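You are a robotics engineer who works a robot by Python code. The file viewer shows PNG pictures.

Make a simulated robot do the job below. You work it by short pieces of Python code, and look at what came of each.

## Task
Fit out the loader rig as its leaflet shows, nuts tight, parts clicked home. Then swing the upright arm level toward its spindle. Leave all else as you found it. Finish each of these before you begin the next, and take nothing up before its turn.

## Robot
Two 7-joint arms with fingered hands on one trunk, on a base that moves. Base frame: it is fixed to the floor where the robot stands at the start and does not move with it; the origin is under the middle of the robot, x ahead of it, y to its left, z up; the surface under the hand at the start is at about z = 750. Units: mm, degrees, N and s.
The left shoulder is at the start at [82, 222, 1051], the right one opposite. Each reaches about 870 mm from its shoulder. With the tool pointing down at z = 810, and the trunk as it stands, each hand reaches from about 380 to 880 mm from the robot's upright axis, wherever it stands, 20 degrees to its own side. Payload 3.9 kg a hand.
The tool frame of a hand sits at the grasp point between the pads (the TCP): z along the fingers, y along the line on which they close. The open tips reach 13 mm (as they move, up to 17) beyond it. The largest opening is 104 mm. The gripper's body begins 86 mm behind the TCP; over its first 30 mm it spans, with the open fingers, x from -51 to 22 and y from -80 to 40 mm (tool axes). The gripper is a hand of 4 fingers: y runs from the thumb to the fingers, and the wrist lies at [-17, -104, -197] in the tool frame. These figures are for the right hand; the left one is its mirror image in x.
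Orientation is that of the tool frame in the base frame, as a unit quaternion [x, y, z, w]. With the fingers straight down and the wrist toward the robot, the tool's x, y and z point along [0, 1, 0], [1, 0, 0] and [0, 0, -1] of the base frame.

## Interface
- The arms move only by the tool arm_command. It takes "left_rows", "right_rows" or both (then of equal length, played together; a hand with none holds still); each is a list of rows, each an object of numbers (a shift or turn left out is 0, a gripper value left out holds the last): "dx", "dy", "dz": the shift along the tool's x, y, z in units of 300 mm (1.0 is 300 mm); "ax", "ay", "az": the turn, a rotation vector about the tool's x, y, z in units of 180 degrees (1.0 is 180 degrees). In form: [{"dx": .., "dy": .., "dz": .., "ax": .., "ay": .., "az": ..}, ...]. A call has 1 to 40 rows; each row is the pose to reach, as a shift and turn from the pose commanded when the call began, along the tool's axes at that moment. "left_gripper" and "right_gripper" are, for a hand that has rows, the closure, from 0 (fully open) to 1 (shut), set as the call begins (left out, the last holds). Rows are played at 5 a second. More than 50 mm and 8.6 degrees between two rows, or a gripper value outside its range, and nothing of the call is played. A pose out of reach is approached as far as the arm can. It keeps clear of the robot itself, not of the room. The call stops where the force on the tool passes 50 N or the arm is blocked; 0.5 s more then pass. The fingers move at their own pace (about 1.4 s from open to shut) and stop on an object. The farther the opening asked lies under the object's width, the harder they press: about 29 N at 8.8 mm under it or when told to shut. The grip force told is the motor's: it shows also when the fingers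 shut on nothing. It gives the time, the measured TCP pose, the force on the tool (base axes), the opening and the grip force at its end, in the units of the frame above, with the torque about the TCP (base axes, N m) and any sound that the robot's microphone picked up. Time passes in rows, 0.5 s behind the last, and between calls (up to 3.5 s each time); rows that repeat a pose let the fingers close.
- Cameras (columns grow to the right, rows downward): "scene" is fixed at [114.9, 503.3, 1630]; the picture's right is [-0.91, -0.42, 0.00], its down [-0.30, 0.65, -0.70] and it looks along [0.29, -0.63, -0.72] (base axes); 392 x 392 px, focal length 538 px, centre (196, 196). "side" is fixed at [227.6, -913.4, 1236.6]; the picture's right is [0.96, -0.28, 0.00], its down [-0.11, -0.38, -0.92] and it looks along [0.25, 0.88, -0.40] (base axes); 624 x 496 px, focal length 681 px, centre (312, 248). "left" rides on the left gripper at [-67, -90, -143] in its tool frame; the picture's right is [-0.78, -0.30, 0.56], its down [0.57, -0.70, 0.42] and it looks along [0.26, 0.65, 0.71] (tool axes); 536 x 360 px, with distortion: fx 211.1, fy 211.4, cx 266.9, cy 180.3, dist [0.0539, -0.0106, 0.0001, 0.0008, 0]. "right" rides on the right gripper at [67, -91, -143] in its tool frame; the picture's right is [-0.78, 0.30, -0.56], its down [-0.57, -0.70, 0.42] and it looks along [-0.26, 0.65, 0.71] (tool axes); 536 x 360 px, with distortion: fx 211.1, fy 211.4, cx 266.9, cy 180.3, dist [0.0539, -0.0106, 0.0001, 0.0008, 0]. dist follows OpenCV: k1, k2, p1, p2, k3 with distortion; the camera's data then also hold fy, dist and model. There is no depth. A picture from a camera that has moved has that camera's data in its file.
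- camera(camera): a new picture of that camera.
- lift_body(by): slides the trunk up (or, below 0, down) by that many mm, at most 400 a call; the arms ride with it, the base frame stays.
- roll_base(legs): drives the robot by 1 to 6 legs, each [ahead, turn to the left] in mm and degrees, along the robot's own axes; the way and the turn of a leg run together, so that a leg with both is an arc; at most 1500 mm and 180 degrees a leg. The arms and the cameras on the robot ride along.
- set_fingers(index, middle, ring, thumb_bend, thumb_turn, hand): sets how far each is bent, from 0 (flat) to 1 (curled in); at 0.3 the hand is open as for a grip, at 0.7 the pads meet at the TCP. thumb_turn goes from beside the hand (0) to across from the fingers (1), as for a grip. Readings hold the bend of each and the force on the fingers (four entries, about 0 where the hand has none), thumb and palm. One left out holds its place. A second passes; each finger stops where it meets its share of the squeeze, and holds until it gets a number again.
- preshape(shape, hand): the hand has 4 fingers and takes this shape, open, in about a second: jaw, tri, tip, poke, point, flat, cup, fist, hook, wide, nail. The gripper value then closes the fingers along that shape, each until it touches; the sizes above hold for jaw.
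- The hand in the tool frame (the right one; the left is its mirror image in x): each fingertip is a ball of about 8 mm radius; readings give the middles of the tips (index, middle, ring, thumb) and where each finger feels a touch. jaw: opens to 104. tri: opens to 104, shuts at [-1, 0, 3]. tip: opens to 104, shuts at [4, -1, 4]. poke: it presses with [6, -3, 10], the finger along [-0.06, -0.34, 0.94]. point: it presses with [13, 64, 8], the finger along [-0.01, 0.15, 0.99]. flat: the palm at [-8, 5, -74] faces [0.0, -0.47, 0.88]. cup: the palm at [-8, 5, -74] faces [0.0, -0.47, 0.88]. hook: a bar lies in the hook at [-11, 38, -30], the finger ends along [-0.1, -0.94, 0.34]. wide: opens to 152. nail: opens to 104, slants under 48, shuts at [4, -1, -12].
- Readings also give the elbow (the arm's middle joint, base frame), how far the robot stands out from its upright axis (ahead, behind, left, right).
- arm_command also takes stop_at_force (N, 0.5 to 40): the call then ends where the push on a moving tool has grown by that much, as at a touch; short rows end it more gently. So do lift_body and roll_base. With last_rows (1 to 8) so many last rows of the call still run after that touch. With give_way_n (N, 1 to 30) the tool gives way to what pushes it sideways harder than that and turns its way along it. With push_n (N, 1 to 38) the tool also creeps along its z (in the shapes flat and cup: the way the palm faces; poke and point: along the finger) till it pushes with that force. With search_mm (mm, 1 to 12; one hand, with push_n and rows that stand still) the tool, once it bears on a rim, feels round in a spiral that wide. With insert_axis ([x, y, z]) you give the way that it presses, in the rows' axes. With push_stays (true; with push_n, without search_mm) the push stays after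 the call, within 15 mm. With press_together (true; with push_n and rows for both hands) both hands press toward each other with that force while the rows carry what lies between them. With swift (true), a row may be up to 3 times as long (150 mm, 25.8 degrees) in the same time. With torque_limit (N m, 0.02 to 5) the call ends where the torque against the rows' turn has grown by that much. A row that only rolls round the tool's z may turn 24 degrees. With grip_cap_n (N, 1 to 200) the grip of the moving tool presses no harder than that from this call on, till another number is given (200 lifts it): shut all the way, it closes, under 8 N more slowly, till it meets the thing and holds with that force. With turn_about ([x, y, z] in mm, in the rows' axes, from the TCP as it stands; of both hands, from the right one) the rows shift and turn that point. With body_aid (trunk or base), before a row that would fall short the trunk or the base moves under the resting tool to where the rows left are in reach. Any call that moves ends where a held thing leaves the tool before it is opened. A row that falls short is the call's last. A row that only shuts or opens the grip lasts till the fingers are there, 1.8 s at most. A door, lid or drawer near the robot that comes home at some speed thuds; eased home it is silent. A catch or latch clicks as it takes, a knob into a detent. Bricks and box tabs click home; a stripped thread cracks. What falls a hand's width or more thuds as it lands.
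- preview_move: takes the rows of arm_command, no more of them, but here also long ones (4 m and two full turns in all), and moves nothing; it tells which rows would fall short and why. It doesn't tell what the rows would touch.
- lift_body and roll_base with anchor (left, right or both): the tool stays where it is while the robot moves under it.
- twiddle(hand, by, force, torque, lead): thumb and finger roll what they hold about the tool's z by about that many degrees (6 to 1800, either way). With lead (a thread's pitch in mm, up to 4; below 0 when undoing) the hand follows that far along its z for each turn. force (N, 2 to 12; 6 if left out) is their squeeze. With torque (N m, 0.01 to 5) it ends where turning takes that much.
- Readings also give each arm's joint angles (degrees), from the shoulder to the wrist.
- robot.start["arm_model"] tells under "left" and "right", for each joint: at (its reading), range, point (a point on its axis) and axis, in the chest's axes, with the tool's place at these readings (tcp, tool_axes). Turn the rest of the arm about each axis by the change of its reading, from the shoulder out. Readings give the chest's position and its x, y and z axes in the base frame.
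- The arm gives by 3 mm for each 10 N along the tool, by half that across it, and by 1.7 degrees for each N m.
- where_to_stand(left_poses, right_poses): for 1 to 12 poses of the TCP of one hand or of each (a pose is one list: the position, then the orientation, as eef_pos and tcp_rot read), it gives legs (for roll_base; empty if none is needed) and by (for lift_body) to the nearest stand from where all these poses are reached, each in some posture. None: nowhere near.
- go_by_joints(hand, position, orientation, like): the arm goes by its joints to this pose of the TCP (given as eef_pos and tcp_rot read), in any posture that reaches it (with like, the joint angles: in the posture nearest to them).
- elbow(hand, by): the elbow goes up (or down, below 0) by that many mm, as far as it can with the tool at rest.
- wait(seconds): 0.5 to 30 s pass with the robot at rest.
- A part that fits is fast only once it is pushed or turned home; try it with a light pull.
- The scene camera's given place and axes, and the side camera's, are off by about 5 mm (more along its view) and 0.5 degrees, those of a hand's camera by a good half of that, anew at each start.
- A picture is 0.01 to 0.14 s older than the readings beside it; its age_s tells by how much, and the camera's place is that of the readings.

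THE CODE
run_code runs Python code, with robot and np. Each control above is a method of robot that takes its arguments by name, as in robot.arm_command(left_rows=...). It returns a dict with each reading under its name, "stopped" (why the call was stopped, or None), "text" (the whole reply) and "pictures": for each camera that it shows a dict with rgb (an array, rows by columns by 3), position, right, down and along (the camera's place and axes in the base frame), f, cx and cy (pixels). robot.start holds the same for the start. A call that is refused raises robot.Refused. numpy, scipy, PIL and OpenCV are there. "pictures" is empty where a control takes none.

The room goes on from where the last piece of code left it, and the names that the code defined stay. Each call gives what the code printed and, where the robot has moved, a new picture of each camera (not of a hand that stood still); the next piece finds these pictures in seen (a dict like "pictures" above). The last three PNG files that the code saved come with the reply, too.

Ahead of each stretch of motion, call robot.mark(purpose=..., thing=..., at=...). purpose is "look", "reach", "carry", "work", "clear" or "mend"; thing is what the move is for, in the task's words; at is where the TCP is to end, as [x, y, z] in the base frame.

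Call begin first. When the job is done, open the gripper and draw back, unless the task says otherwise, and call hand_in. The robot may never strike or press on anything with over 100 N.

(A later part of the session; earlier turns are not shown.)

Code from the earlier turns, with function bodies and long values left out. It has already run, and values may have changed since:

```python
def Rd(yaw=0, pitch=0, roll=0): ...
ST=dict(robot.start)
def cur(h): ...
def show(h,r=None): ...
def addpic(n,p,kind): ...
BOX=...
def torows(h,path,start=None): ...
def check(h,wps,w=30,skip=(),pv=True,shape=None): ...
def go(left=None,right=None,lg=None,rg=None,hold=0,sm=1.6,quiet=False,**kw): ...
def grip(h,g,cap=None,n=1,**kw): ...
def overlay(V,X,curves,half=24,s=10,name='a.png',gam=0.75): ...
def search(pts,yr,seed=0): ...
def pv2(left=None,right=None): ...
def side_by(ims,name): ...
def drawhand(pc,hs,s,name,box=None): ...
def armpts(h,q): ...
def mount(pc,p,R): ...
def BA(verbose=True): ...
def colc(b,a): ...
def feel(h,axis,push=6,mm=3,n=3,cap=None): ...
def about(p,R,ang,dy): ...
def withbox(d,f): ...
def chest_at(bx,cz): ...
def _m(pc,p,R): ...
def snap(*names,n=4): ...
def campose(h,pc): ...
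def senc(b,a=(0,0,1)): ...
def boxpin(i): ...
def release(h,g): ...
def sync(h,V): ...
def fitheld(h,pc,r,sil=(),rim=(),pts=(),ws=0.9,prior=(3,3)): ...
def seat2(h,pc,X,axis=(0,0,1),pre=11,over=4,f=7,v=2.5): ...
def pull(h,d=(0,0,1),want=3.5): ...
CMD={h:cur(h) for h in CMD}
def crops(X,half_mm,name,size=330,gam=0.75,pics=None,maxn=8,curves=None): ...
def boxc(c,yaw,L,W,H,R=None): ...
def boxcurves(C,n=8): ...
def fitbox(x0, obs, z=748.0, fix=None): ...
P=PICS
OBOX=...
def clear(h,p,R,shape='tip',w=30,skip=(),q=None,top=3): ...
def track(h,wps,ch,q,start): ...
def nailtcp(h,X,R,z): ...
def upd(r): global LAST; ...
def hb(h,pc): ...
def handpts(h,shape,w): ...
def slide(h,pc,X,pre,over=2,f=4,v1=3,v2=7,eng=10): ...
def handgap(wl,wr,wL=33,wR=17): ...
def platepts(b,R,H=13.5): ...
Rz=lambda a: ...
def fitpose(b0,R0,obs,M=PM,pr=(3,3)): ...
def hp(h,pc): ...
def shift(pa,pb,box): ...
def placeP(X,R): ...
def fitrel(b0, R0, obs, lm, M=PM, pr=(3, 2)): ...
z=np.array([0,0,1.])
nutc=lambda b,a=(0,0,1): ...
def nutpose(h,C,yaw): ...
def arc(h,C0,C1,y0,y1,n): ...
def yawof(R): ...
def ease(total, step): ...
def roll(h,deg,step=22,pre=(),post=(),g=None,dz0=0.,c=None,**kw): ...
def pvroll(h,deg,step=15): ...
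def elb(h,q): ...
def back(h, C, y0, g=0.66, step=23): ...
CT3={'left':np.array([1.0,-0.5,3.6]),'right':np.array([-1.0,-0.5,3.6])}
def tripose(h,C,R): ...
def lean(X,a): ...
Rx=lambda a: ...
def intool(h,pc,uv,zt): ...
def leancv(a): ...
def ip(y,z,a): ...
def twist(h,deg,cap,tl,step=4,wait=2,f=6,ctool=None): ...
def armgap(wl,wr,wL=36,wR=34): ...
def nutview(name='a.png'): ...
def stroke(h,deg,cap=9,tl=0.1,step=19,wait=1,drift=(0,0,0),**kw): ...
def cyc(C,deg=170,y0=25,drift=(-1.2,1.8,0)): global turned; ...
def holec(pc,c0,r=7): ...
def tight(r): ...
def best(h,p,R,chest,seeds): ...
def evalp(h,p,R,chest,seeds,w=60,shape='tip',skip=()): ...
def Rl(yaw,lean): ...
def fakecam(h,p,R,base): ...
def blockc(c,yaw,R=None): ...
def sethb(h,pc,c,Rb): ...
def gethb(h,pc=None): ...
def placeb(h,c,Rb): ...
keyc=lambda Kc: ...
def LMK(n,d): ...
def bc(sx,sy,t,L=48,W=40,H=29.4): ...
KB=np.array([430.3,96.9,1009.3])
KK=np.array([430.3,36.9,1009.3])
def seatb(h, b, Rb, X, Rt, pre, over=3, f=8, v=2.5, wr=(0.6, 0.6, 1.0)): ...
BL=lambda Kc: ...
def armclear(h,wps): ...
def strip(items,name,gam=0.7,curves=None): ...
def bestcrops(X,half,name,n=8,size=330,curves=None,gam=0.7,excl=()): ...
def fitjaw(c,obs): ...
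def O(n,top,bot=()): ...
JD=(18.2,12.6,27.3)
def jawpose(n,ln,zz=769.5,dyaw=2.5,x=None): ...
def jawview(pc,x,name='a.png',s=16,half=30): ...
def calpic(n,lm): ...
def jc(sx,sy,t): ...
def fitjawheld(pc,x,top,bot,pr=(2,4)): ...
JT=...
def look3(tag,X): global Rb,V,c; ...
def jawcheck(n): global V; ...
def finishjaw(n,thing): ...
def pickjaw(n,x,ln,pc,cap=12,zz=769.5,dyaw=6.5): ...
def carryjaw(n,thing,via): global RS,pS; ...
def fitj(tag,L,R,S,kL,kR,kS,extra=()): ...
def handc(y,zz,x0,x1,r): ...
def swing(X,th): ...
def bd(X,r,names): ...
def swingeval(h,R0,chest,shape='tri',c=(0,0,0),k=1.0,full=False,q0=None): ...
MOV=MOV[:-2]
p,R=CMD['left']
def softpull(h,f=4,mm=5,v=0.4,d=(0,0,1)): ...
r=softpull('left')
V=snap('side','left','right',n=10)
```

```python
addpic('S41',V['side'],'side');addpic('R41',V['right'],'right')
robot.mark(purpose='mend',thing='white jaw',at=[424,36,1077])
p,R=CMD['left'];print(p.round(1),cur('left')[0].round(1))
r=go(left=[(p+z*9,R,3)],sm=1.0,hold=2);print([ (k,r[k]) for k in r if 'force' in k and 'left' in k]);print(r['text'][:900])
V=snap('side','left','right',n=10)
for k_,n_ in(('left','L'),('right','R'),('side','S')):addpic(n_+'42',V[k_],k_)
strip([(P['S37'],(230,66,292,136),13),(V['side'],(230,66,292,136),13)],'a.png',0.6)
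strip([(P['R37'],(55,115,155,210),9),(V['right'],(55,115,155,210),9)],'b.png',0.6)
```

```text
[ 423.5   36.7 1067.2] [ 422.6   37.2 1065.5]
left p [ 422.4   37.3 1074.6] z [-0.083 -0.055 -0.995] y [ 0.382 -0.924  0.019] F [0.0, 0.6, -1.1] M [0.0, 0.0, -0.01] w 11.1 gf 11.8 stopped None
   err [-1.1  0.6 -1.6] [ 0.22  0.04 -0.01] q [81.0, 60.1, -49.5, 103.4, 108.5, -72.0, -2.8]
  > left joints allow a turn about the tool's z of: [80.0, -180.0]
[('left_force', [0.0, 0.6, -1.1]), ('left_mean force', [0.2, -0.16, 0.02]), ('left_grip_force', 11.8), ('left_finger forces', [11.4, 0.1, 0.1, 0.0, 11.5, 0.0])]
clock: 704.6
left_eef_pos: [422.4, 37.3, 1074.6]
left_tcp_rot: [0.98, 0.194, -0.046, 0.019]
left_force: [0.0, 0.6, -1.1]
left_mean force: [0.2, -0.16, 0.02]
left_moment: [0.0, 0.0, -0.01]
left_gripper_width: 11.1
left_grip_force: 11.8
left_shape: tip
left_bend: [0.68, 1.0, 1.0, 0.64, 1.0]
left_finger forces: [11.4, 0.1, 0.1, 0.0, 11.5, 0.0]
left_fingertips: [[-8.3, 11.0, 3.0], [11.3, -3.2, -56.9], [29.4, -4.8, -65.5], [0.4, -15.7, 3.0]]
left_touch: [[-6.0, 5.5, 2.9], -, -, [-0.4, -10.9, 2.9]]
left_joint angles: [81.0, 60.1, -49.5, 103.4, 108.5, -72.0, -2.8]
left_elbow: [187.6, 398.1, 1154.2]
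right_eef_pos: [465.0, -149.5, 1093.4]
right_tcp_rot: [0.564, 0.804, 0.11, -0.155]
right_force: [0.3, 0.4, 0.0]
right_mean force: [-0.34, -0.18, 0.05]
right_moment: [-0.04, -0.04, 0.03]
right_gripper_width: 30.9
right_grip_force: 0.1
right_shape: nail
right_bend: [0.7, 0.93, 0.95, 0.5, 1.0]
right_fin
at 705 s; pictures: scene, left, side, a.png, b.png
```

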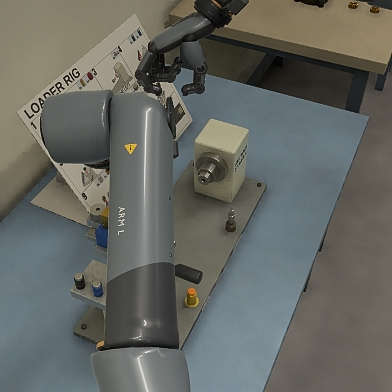

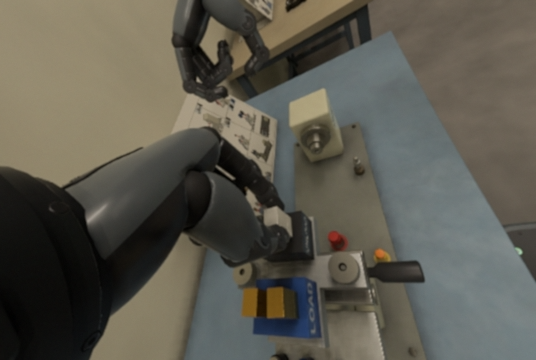

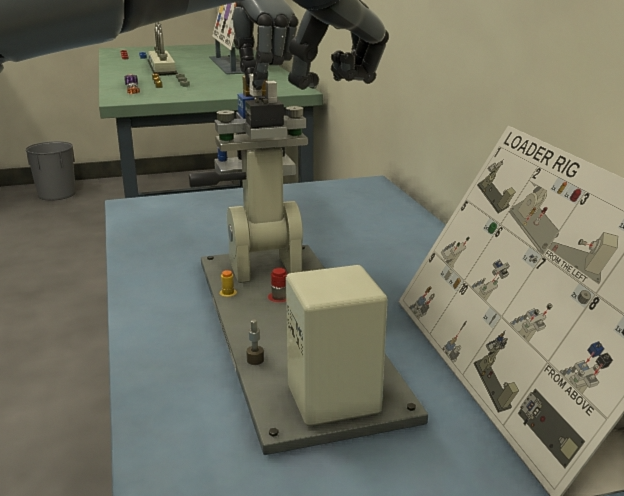

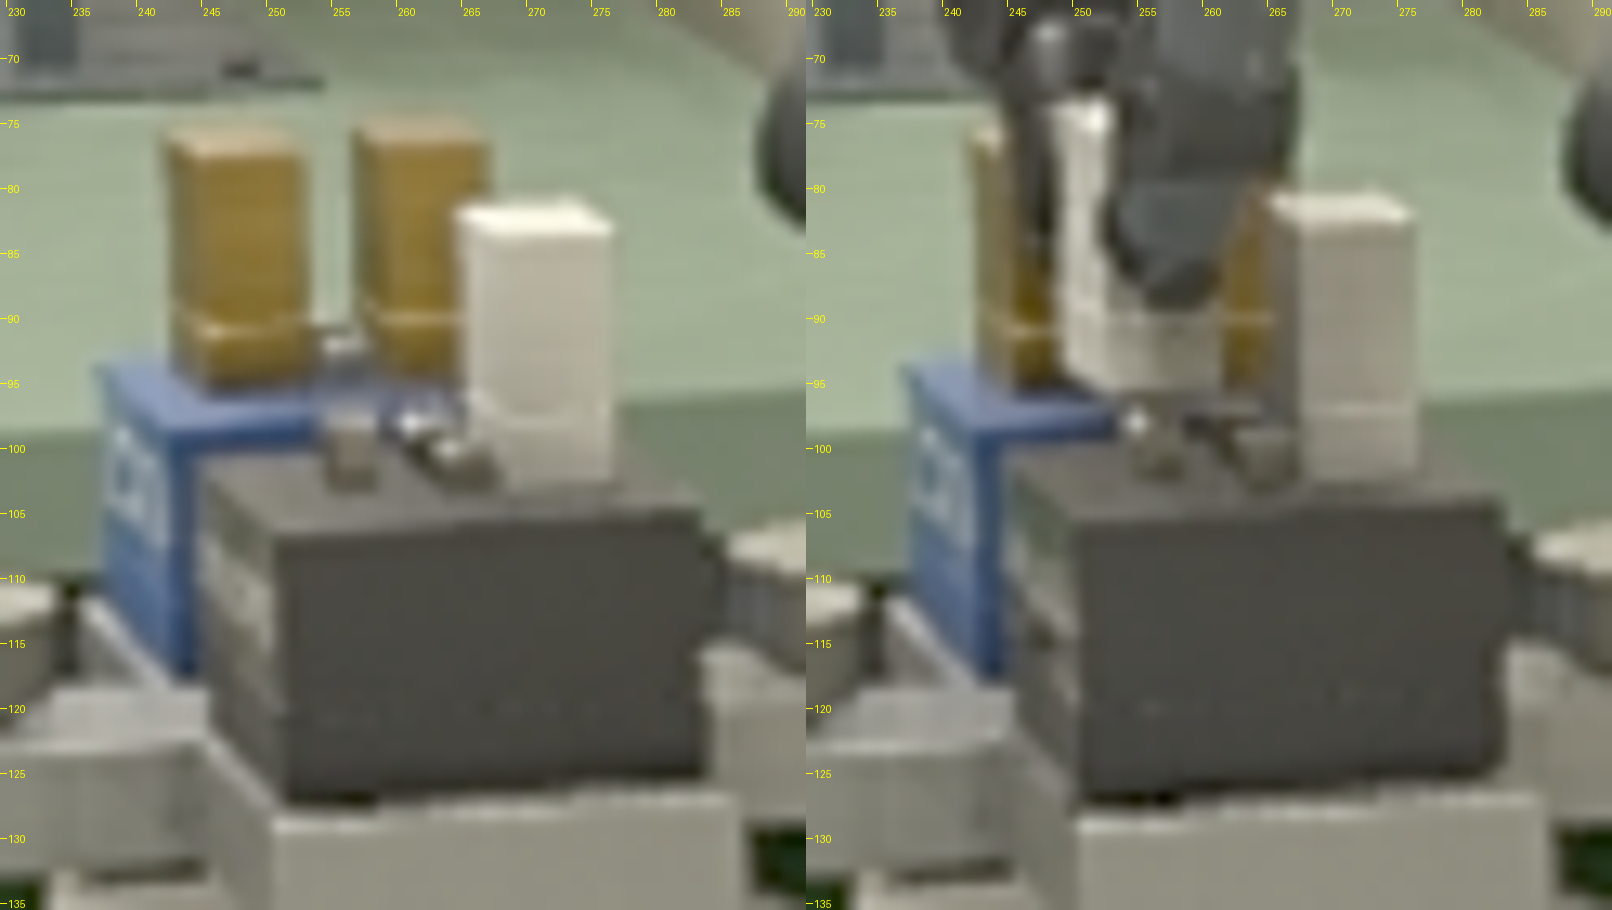

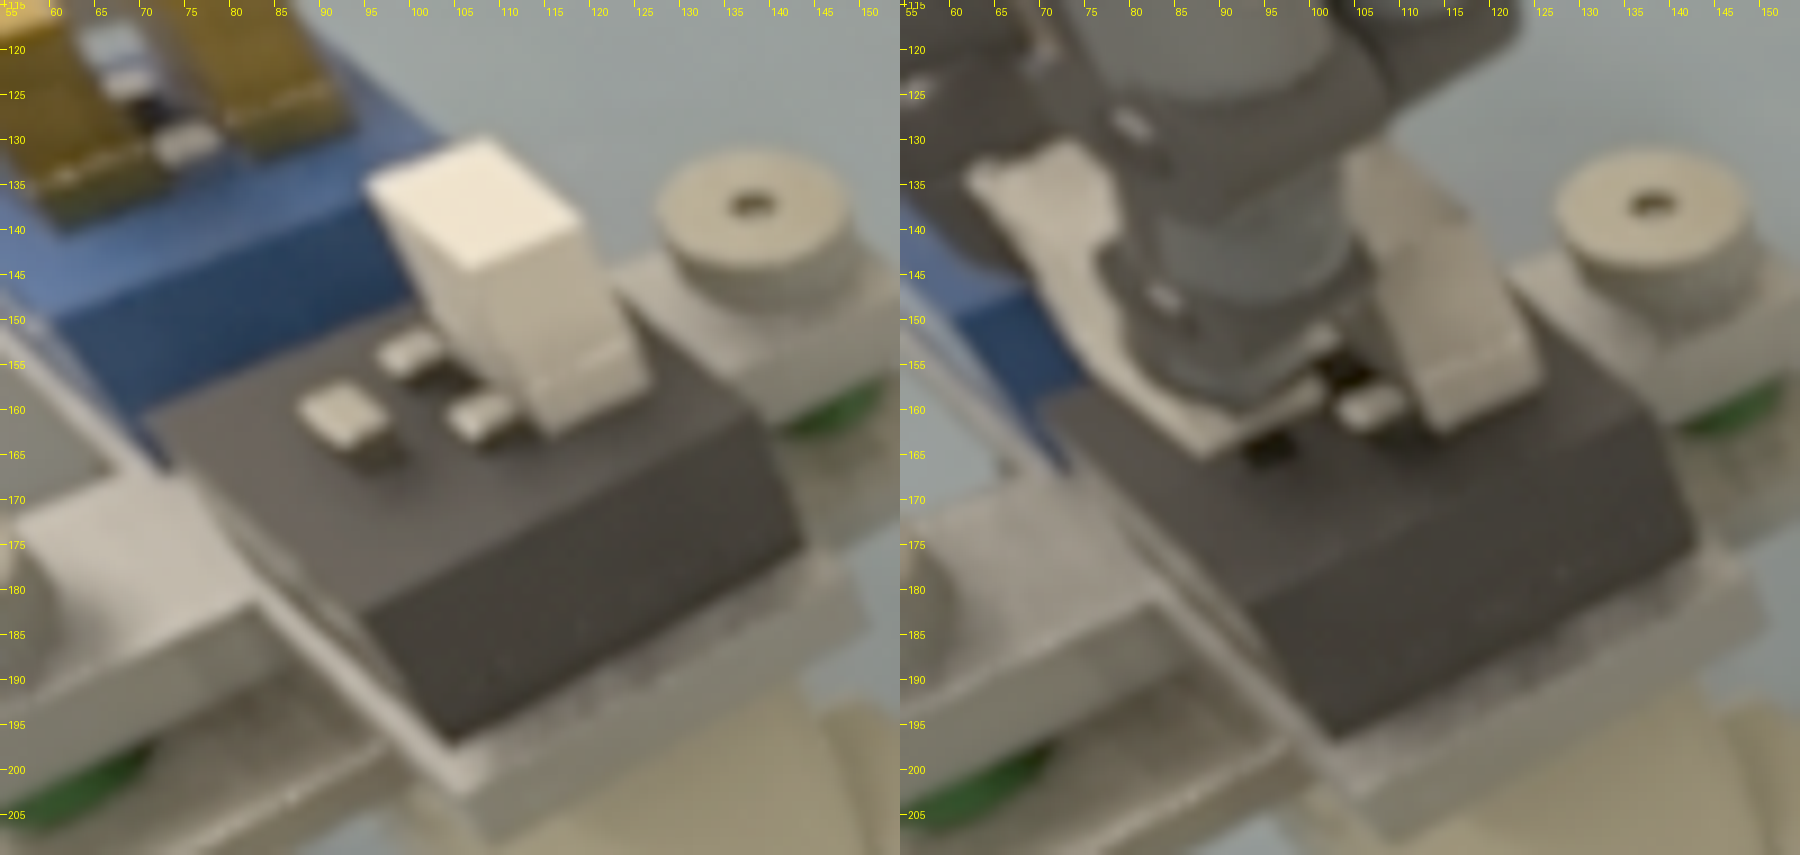

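```python
robot.mark(purpose='mend',thing='white jaw',at=[424,36,1062])
p,R=CMD['left'];d=np.array([1.0,-0.5,0])
r=go(left=[(p+d-z*2,R,1.5),(p+d-z*21,R,1.8)],stop_at_force=10,sm=1.0)
print(r.get('heard'),ST['left_touch'])
V=snap('side','left','right',n=10)
for k_,n_ in(('left','L'),('right','R'),('side','S')):addpic(n_+'43',V[k_],k_)
strip([(P['S37'],(230,66,292,136),13),(V['side'],(230,66,292,136),13)],'a.png',0.6)
strip([(P['R37'],(55,115,155,210),9),(V['right'],(55,115,155,210),9)],'b.png',0.6)
```

```text
left p [ 423.7   36.8 1061.4] z [-0.078 -0.058 -0.995] y [ 0.382 -0.924  0.024] F [0.2, 0.3, 1.7] M [-0.03, 0.02, 0.0] w 11.4 gf 11.7 stopped stopped in row 14 (left hand): the force on the tool changed by as much as was asked; the commanded pose now lies on the row's line, as far along as the tool got
   err [-0.4  0.3  6.9] [-0.05 -0.24  0.01] q [79.5, 60.2, -49.8, 104.5, 107.3, -70.6, -2.9]
  > left joints allow a turn about the tool's z of: [80.0, -190.0]
  > heard: snap
  > stopped in row 14 (left hand): the force on the tool changed by as much as was asked; the commanded pose now lies on the row's line, as far along as the tool got
snap [[-6.4, 6.3, 4.2], None, None, [-1.6, -10.9, 3.8]]
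at 708 s; pictures: scene, left, side, a.png, b.png
```

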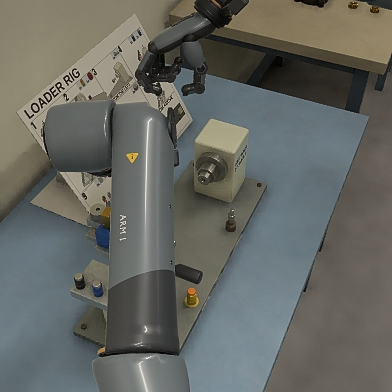

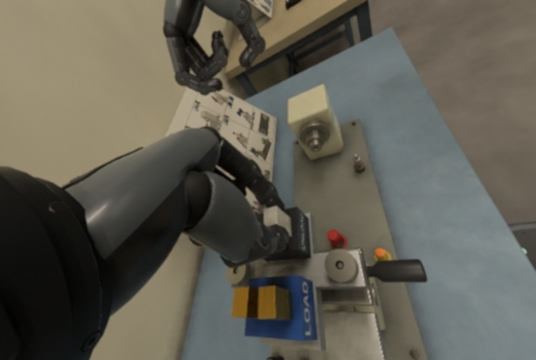

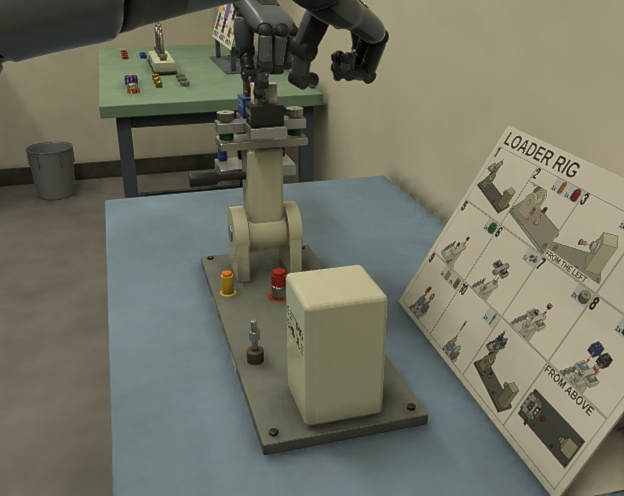

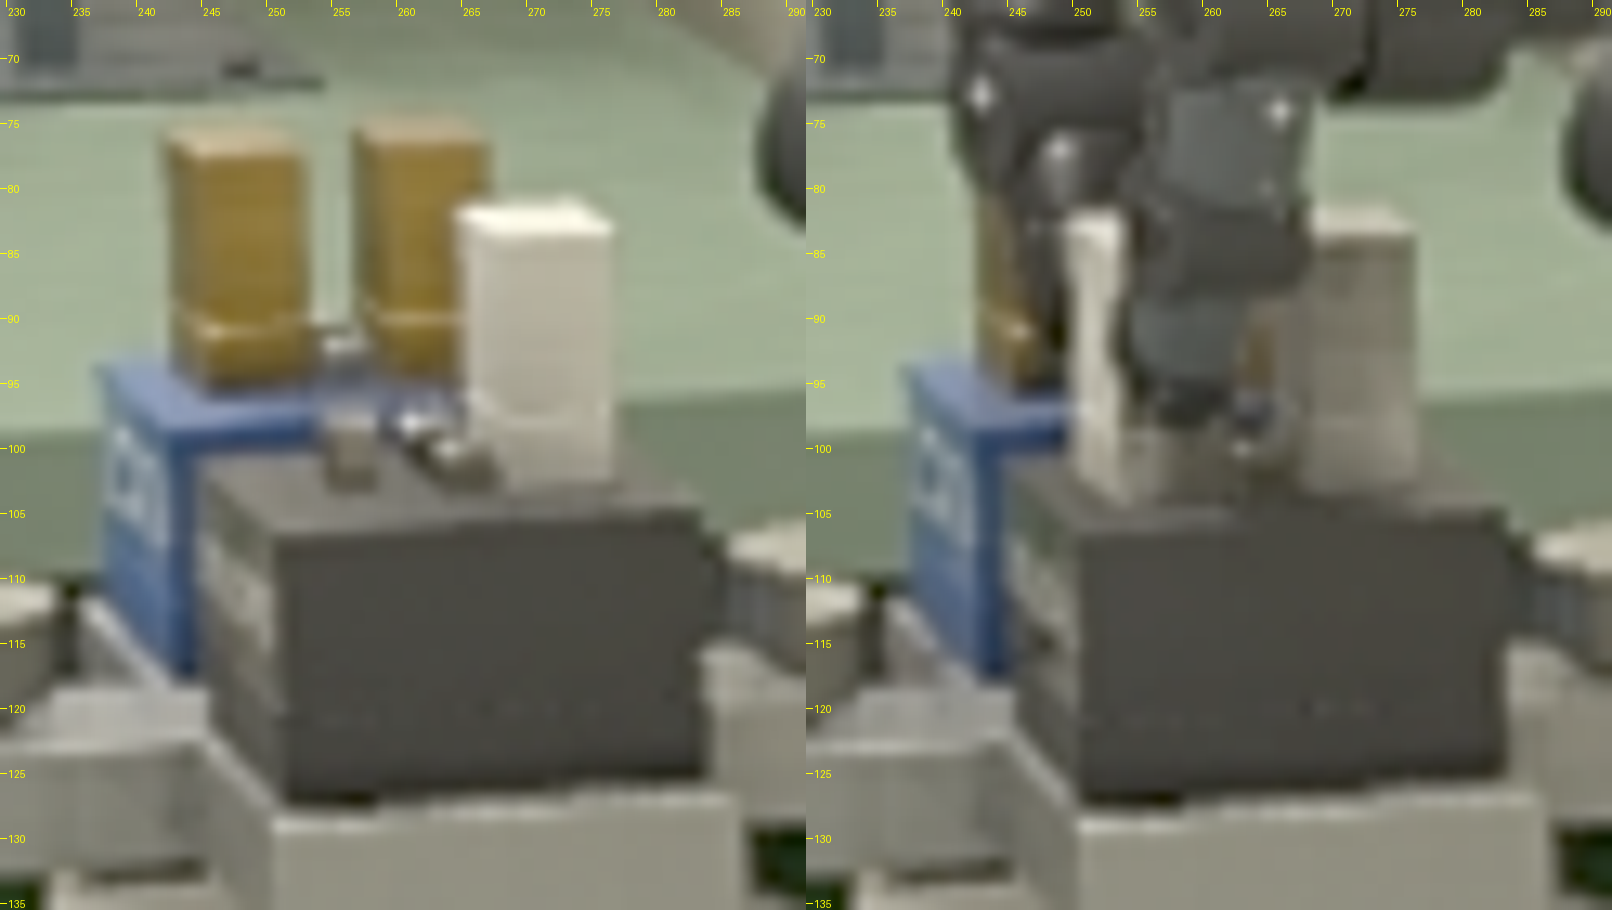

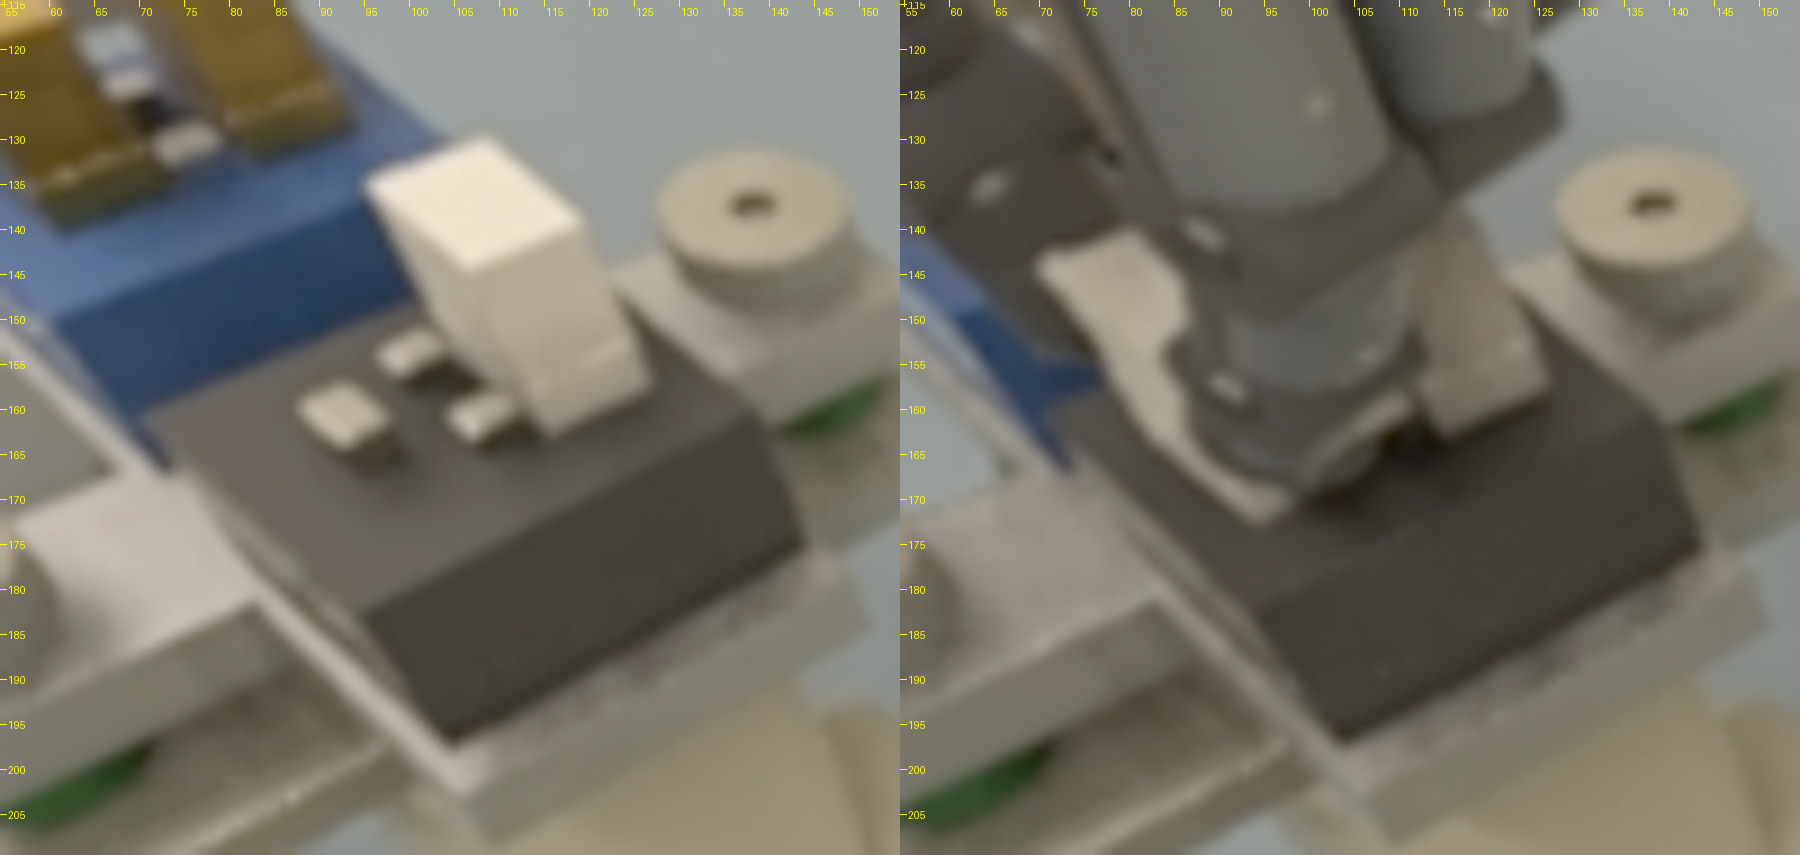

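```python
n='w1';OBOX.pop(n);BOX['J'+n]=(tuple(JT[n]-[6.3,9.1,0]),tuple(JT[n]+[6.3,9.1,28]));MOV+=['Jw1']
print(CT3)
robot.mark(purpose='clear',thing='white jaw',at=[460,245,1090])
release('left',0.68)
robot.mark(purpose='mend',thing='UNLOAD block',at=[430,35,1036])
r=upd(robot.preshape(shape='tri',hand='right'));CMD['right']=cur('right');print(ST['right_fingertips'],ST['right_gripper_width'])
p,R=CMD['left'];wl=[(p+z*34,R,14),((445,150,1110),Rd(-72),40),((460,245,1090),Rd(-75),35),((460,245,1090.3),Rd(-75),0.1)]
GT=np.array([430.3,35.0,1033.0]);pG=GT+[0,0,3.5];pG[0]+=0.5;RG=Rd(0)
pr,Rr=CMD['right'];wr=[(pr+[0,0,0.3],Rr,0.1),((440,-50,1115),Rl(5,5),30),(pG+[0,-3,62],RG,30),(pG+z*45,RG,12)]
print(armgap(wl,wr,32,70));check('left',wl,w=32,pv=False,skip=('Jw1',));check('right',wr+[(pG,RG,6)],w=62,pv=False,skip=('UNon',));pv2(wl,wr)
print(clear('right',pG,RG,'tri',62,('UNon',),None,6))
```

```text
{'left': array([ 1.2, -0.3,  3.8]), 'right': array([-1. , -0.5,  3.6])}
left p [ 424.7   37.  1060.6] z [-0.08  -0.061 -0.995] y [ 0.382 -0.924  0.026] F [0.4, -0.3, -0.7] M [-0.01, 0.01, -0.03] w 36.2 gf 0.1 stopped None
   tips [[-9.2, 22.7, 3.5], [10.8, -4.0, -46.0], [30.4, -6.9, -54.5], [0.6, -26.8, 2.1]] ff [0.0, 0.0, 0.0, 0.0, 0.0, 0.0]
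  > left joints allow a turn about the tool's z of: [80.0, -190.0]
[[11.9, 58.0, 3.0], [-11.3, 56.1, 4.0], [-29.3, -6.3, -53.8], [0.6, -59.2, 0.9]] 99.5
[126. 128. 134. 149. 162. 168. 172. 176. 176. 157. 140. 136. 135.]
left 13 rows; q end [ 76.  74. -44.  87. 121. -86. -38.] err 0.0 min margin 28 [(8.6, 'Jw2', 0, [12, 8, -22]), (10.9, 'UNk', 0, [0, -24, 2]), (13.4, 'UNon', 0, [0, -24, 2]), (18.6, 'Jb2', 3, [0, -24, 2])]
right 20 rows; q end [ 114.   48.  -89.   91.  -95.   73. -110.] err 0.0 min margin 4 [(6.7, 'studF', 19, [7, 39, 4]), (11.1, 'Jw1', 13, [0, -39, 2]), (12.7, 'studN', 19, [0, -39, 2]), (13.3, 'Jw2', 13, [7, 39, 4])]
every row is in reach
[(6.7, 'studF', [7, 39, 4]), (11.3, 'Jw1', [0, -43, -45]), (12.7, 'studN', [0, -39, 2]), (14.3, 'Jw2', [7, 39, 4]), (14.6, 'UNk', [0, -39, 2]), (16.6, 'bar', [7, 39, 4])]
at 710 s; pictures: scene, right, left, side
```

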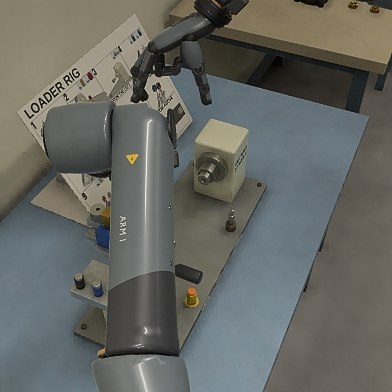

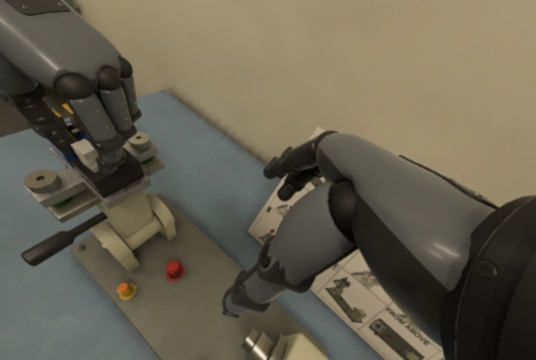

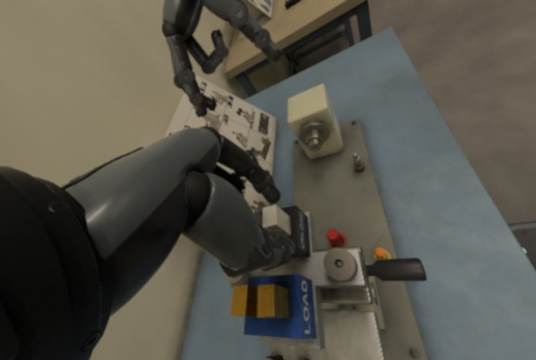

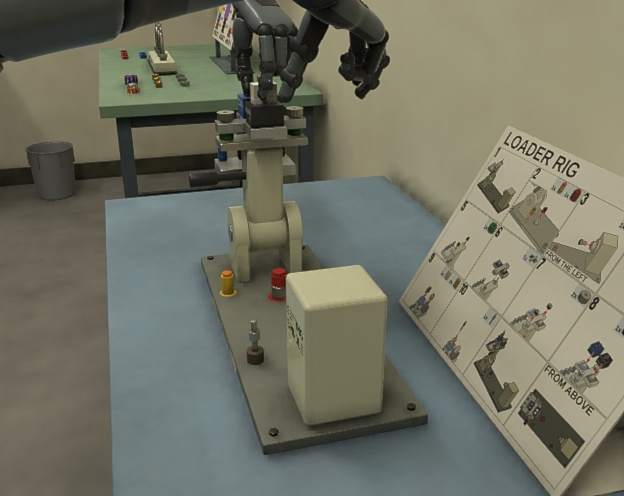

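```python
robot.mark(purpose='mend',thing='UNLOAD block',at=[float(v) for v in pG])
r=go(left=wl,right=wr,rg=0.40)
V=snap('side','left','right',n=8)
for k_,n_ in(('left','L'),('right','R'),('side','S')):addpic(n_+'44',V[k_],k_)
print(ST['right_fingertips']);pm,Rm=campose('right',V['right']);print(pm.round(1))
cv=[boxc(JT[n],-90,*JD) for n in JT]+[boxc(KK,0,47.6,39.6,29.8),boxc(KB,0,47.6,39.6,29.8)]
overlay(V,KK+z*35,cv,half=36,s=8,gam=0.6)
```

```text
left p [ 457.7  243.9 1092.8] z [-0.003  0.004 -1.   ] y [ 0.262 -0.965 -0.004] F [0.0, -0.6, -0.3] M [0.01, 0.03, 0.02] w 36.2 gf 0.0 stopped None
   err [-2.3 -1.1  2.5] [0.21 0.14 0.17] q [74.3, 73.4, -41.2, 87.6, 119.1, -87.8, -36.9]
right p [ 430.8   35.2 1080.9] z [ 0.    -0.006 -1.   ] y [ 1.     0.004 -0.   ] F [-0.5, 1.1, 0.3] M [-0.01, -0.04, 0.02] w 62.1 gf 0.0 stopped None
   err [ 0.   0.2 -0.6] [-0.32  0.    0.24] q [117.1, 48.4, -86.4, 87.8, -91.8, 76.2, -114.2]
  > left joints allow a turn about the tool's z of: [50.0, -120.0]
  > right joints allow a turn about the tool's z of: [90.0, -40.0]
[[10.0, 39.8, 4.2], [-10.6, 38.9, 4.2], [-29.3, -6.3, -53.8], [-0.8, -40.4, 3.3]]
[ 430.5   34.6 1082. ]
at 713 s; pictures: scene, right, left, side, a.png
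```

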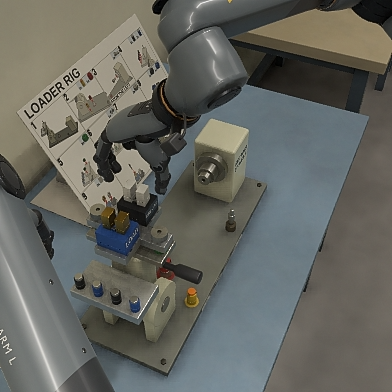

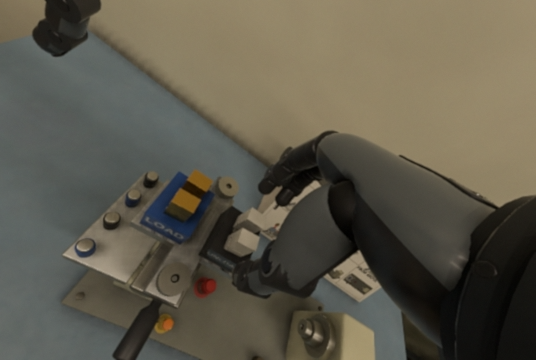

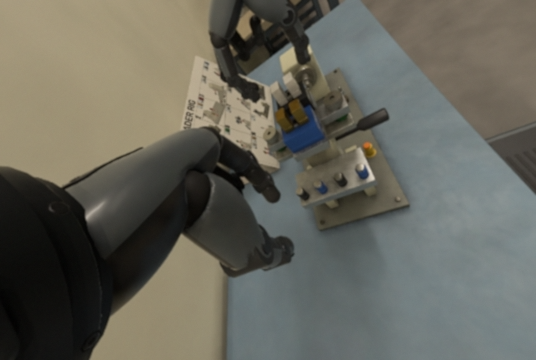

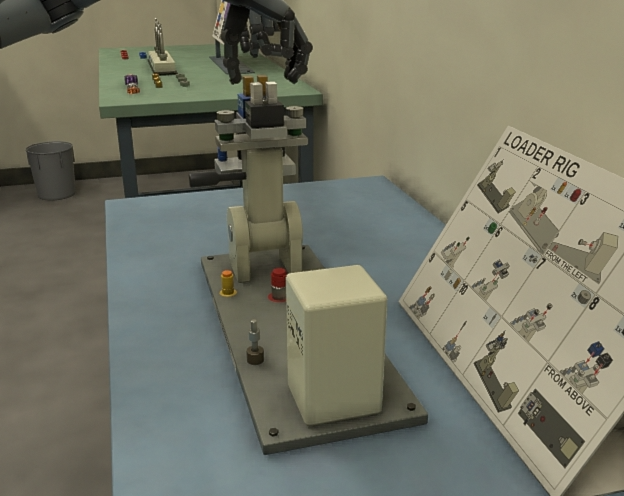

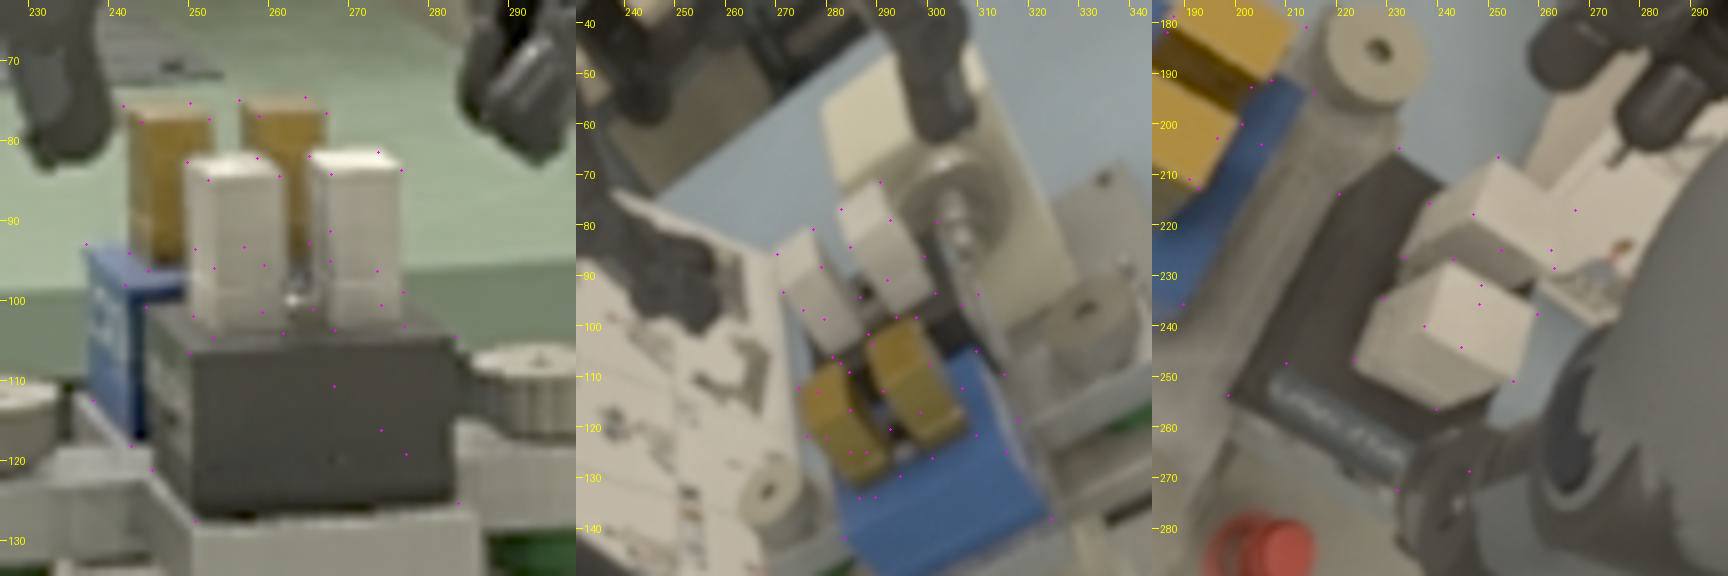

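```python
p,R=CMD['right'];d=pG-(pm+cur('right')[0])/2;print(d.round(1))
r=go(right=[(p+[d[0],d[1],-25],Rd(0),10),(p+d,Rd(0),6)],sm=1.0)
assert np.abs(ST['right_force']).max()<3
grip('right',1.0,cap=14,n=3);print(ST['right_touch'],ST.get('right_mean force'))
def steppull(h,want=3.0,step=1.2,nmax=4):
    p0=cur(h)[0]
    for i in range(nmax):
        p,R=CMD[h];r=upd(robot.arm_command(**{h+'_rows':torows(h,[(p+z*step,R)]*3)}));CMD[h]=(p+z*step,R)
        F=r[h+'_mean force'];print(i,'mean F',F,'moved',(cur(h)[0]-p0).round(1),r.get('heard'))
        if F[2]<-want or r.get('heard'):break
    return F[2]
f=steppull('right',3.0,1.5,3)
V=snap('side',n=10);strip([(P['S44'],(230,66,292,136),13),(V['side'],(230,66,292,136),13)],'a.png',0.6)
```

```text
[  0.1   0.1 -45. ]
right p [ 431.3   34.7 1036.1] z [ 0.    -0.003 -1.   ] y [ 1.     0.004 -0.   ] F [0.2, -0.3, -0.4] M [-0.03, 0.01, 0.0] w 62.1 gf 0.0 stopped None
   err [ 0.4 -0.5 -0.2] [-0.16  0.    0.24] q [114.0, 47.8, -88.2, 90.8, -95.4, 72.9, -110.3]
  > right joints allow a turn about the tool's z of: [100.0, -40.0]
right p [ 431.2   35.1 1035.7] z [ 0.    -0.003 -1.   ] y [ 1.     0.004 -0.   ] F [1.5, 0.8, -0.3] M [0.0, -0.01, 0.03] w 41.7 gf 13.3 stopped None
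   tips [[8.5, 27.9, 4.2], [-11.4, 28.7, 4.0], [-30.9, -5.2, -63.6], [0.4, -30.8, 3.5]] ff [7.1, 7.2, 0.0, 0.1, 13.0, 0.1]
  > right joints allow a turn about the tool's z of: [100.0, -40.0]
[[9.2, 23.4, 4.2], [-10.9, 22.7, 3.2], None, [0.7, -24.9, 2.7]] [0.44, 0.05, 0.1]
0 mean F [1.46, 0.35, -0.39] moved [ 0.2 -1.1  1.4] None
1 mean F [1.48, 0.64, -1.59] moved [ 0.1 -0.6  3.1] None
2 mean F [1.78, 0.34, -2.46] moved [ 0.1 -0.5  6.5] None
at 720 s; pictures: scene, right, side, a.png
```

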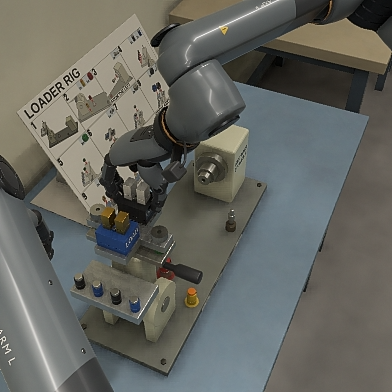

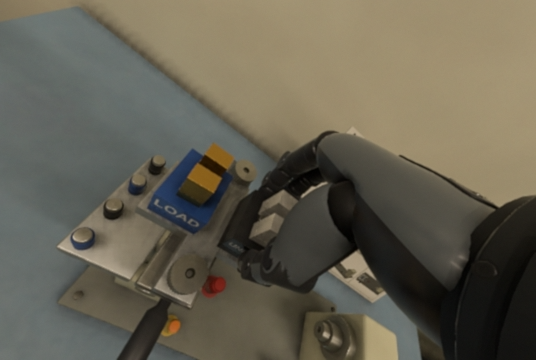

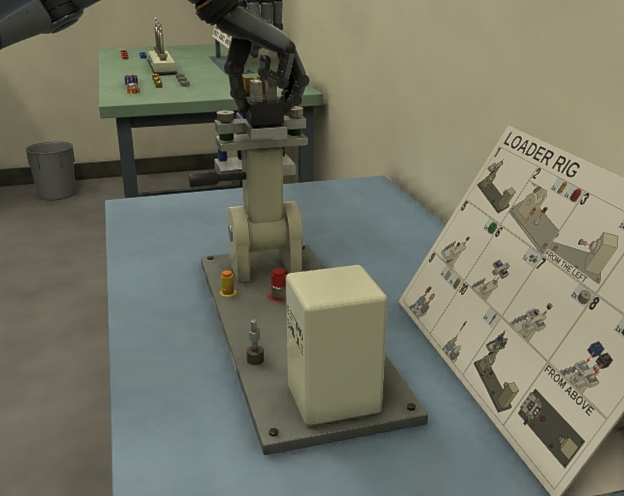

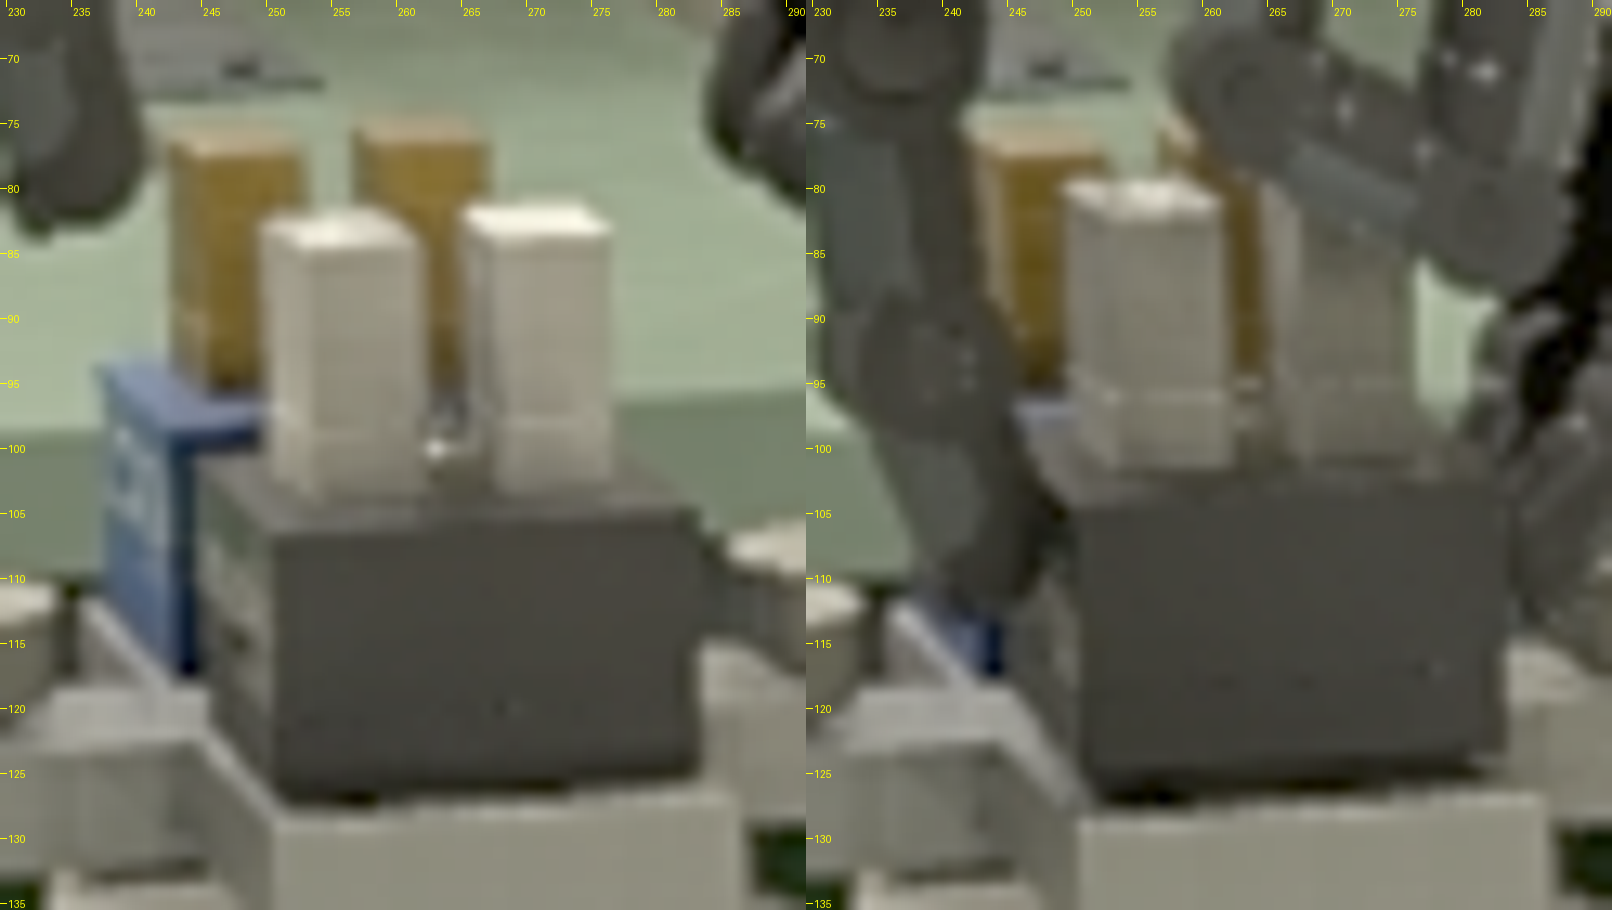

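```python
robot.mark(purpose='mend',thing='UNLOAD block',at=[431,35,1035])
p,R=CMD['right'];d=np.array([0.7,0.2,0])
r=go(right=[(p+d+z*9,R,3)],sm=1.0,hold=1);print(r.get('heard'))
V=snap('side','right','left',n=10);strip([(P['S44'],(230,66,292,136),13),(V['side'],(230,66,292,136),13)],'a.png',0.6)
overlay({'r':V['right'],'l':V['left']},KK+z*35,[boxc(KK+z*12.5,0,47.6,39.6,29.8),boxc(KB,0,47.6,39.6,29.8)],half=30,s=12,gam=0.6,name='b.png')
```

```text
right p [ 432.    34.8 1049.8] z [ 0.    -0.003 -1.   ] y [ 1.     0.004 -0.   ] F [0.0, 0.2, -2.2] M [0.02, -0.01, -0.01] w 41.8 gf 14.2 stopped None
   err [ 0.2 -0.4  0.1] [-0.1   0.    0.15] q [114.7, 48.1, -87.5, 89.9, -94.4, 74.0, -111.6]
  > right joints allow a turn about the tool's z of: [100.0, -40.0]
None
at 721 s; pictures: scene, right, side, a.png, b.png
```

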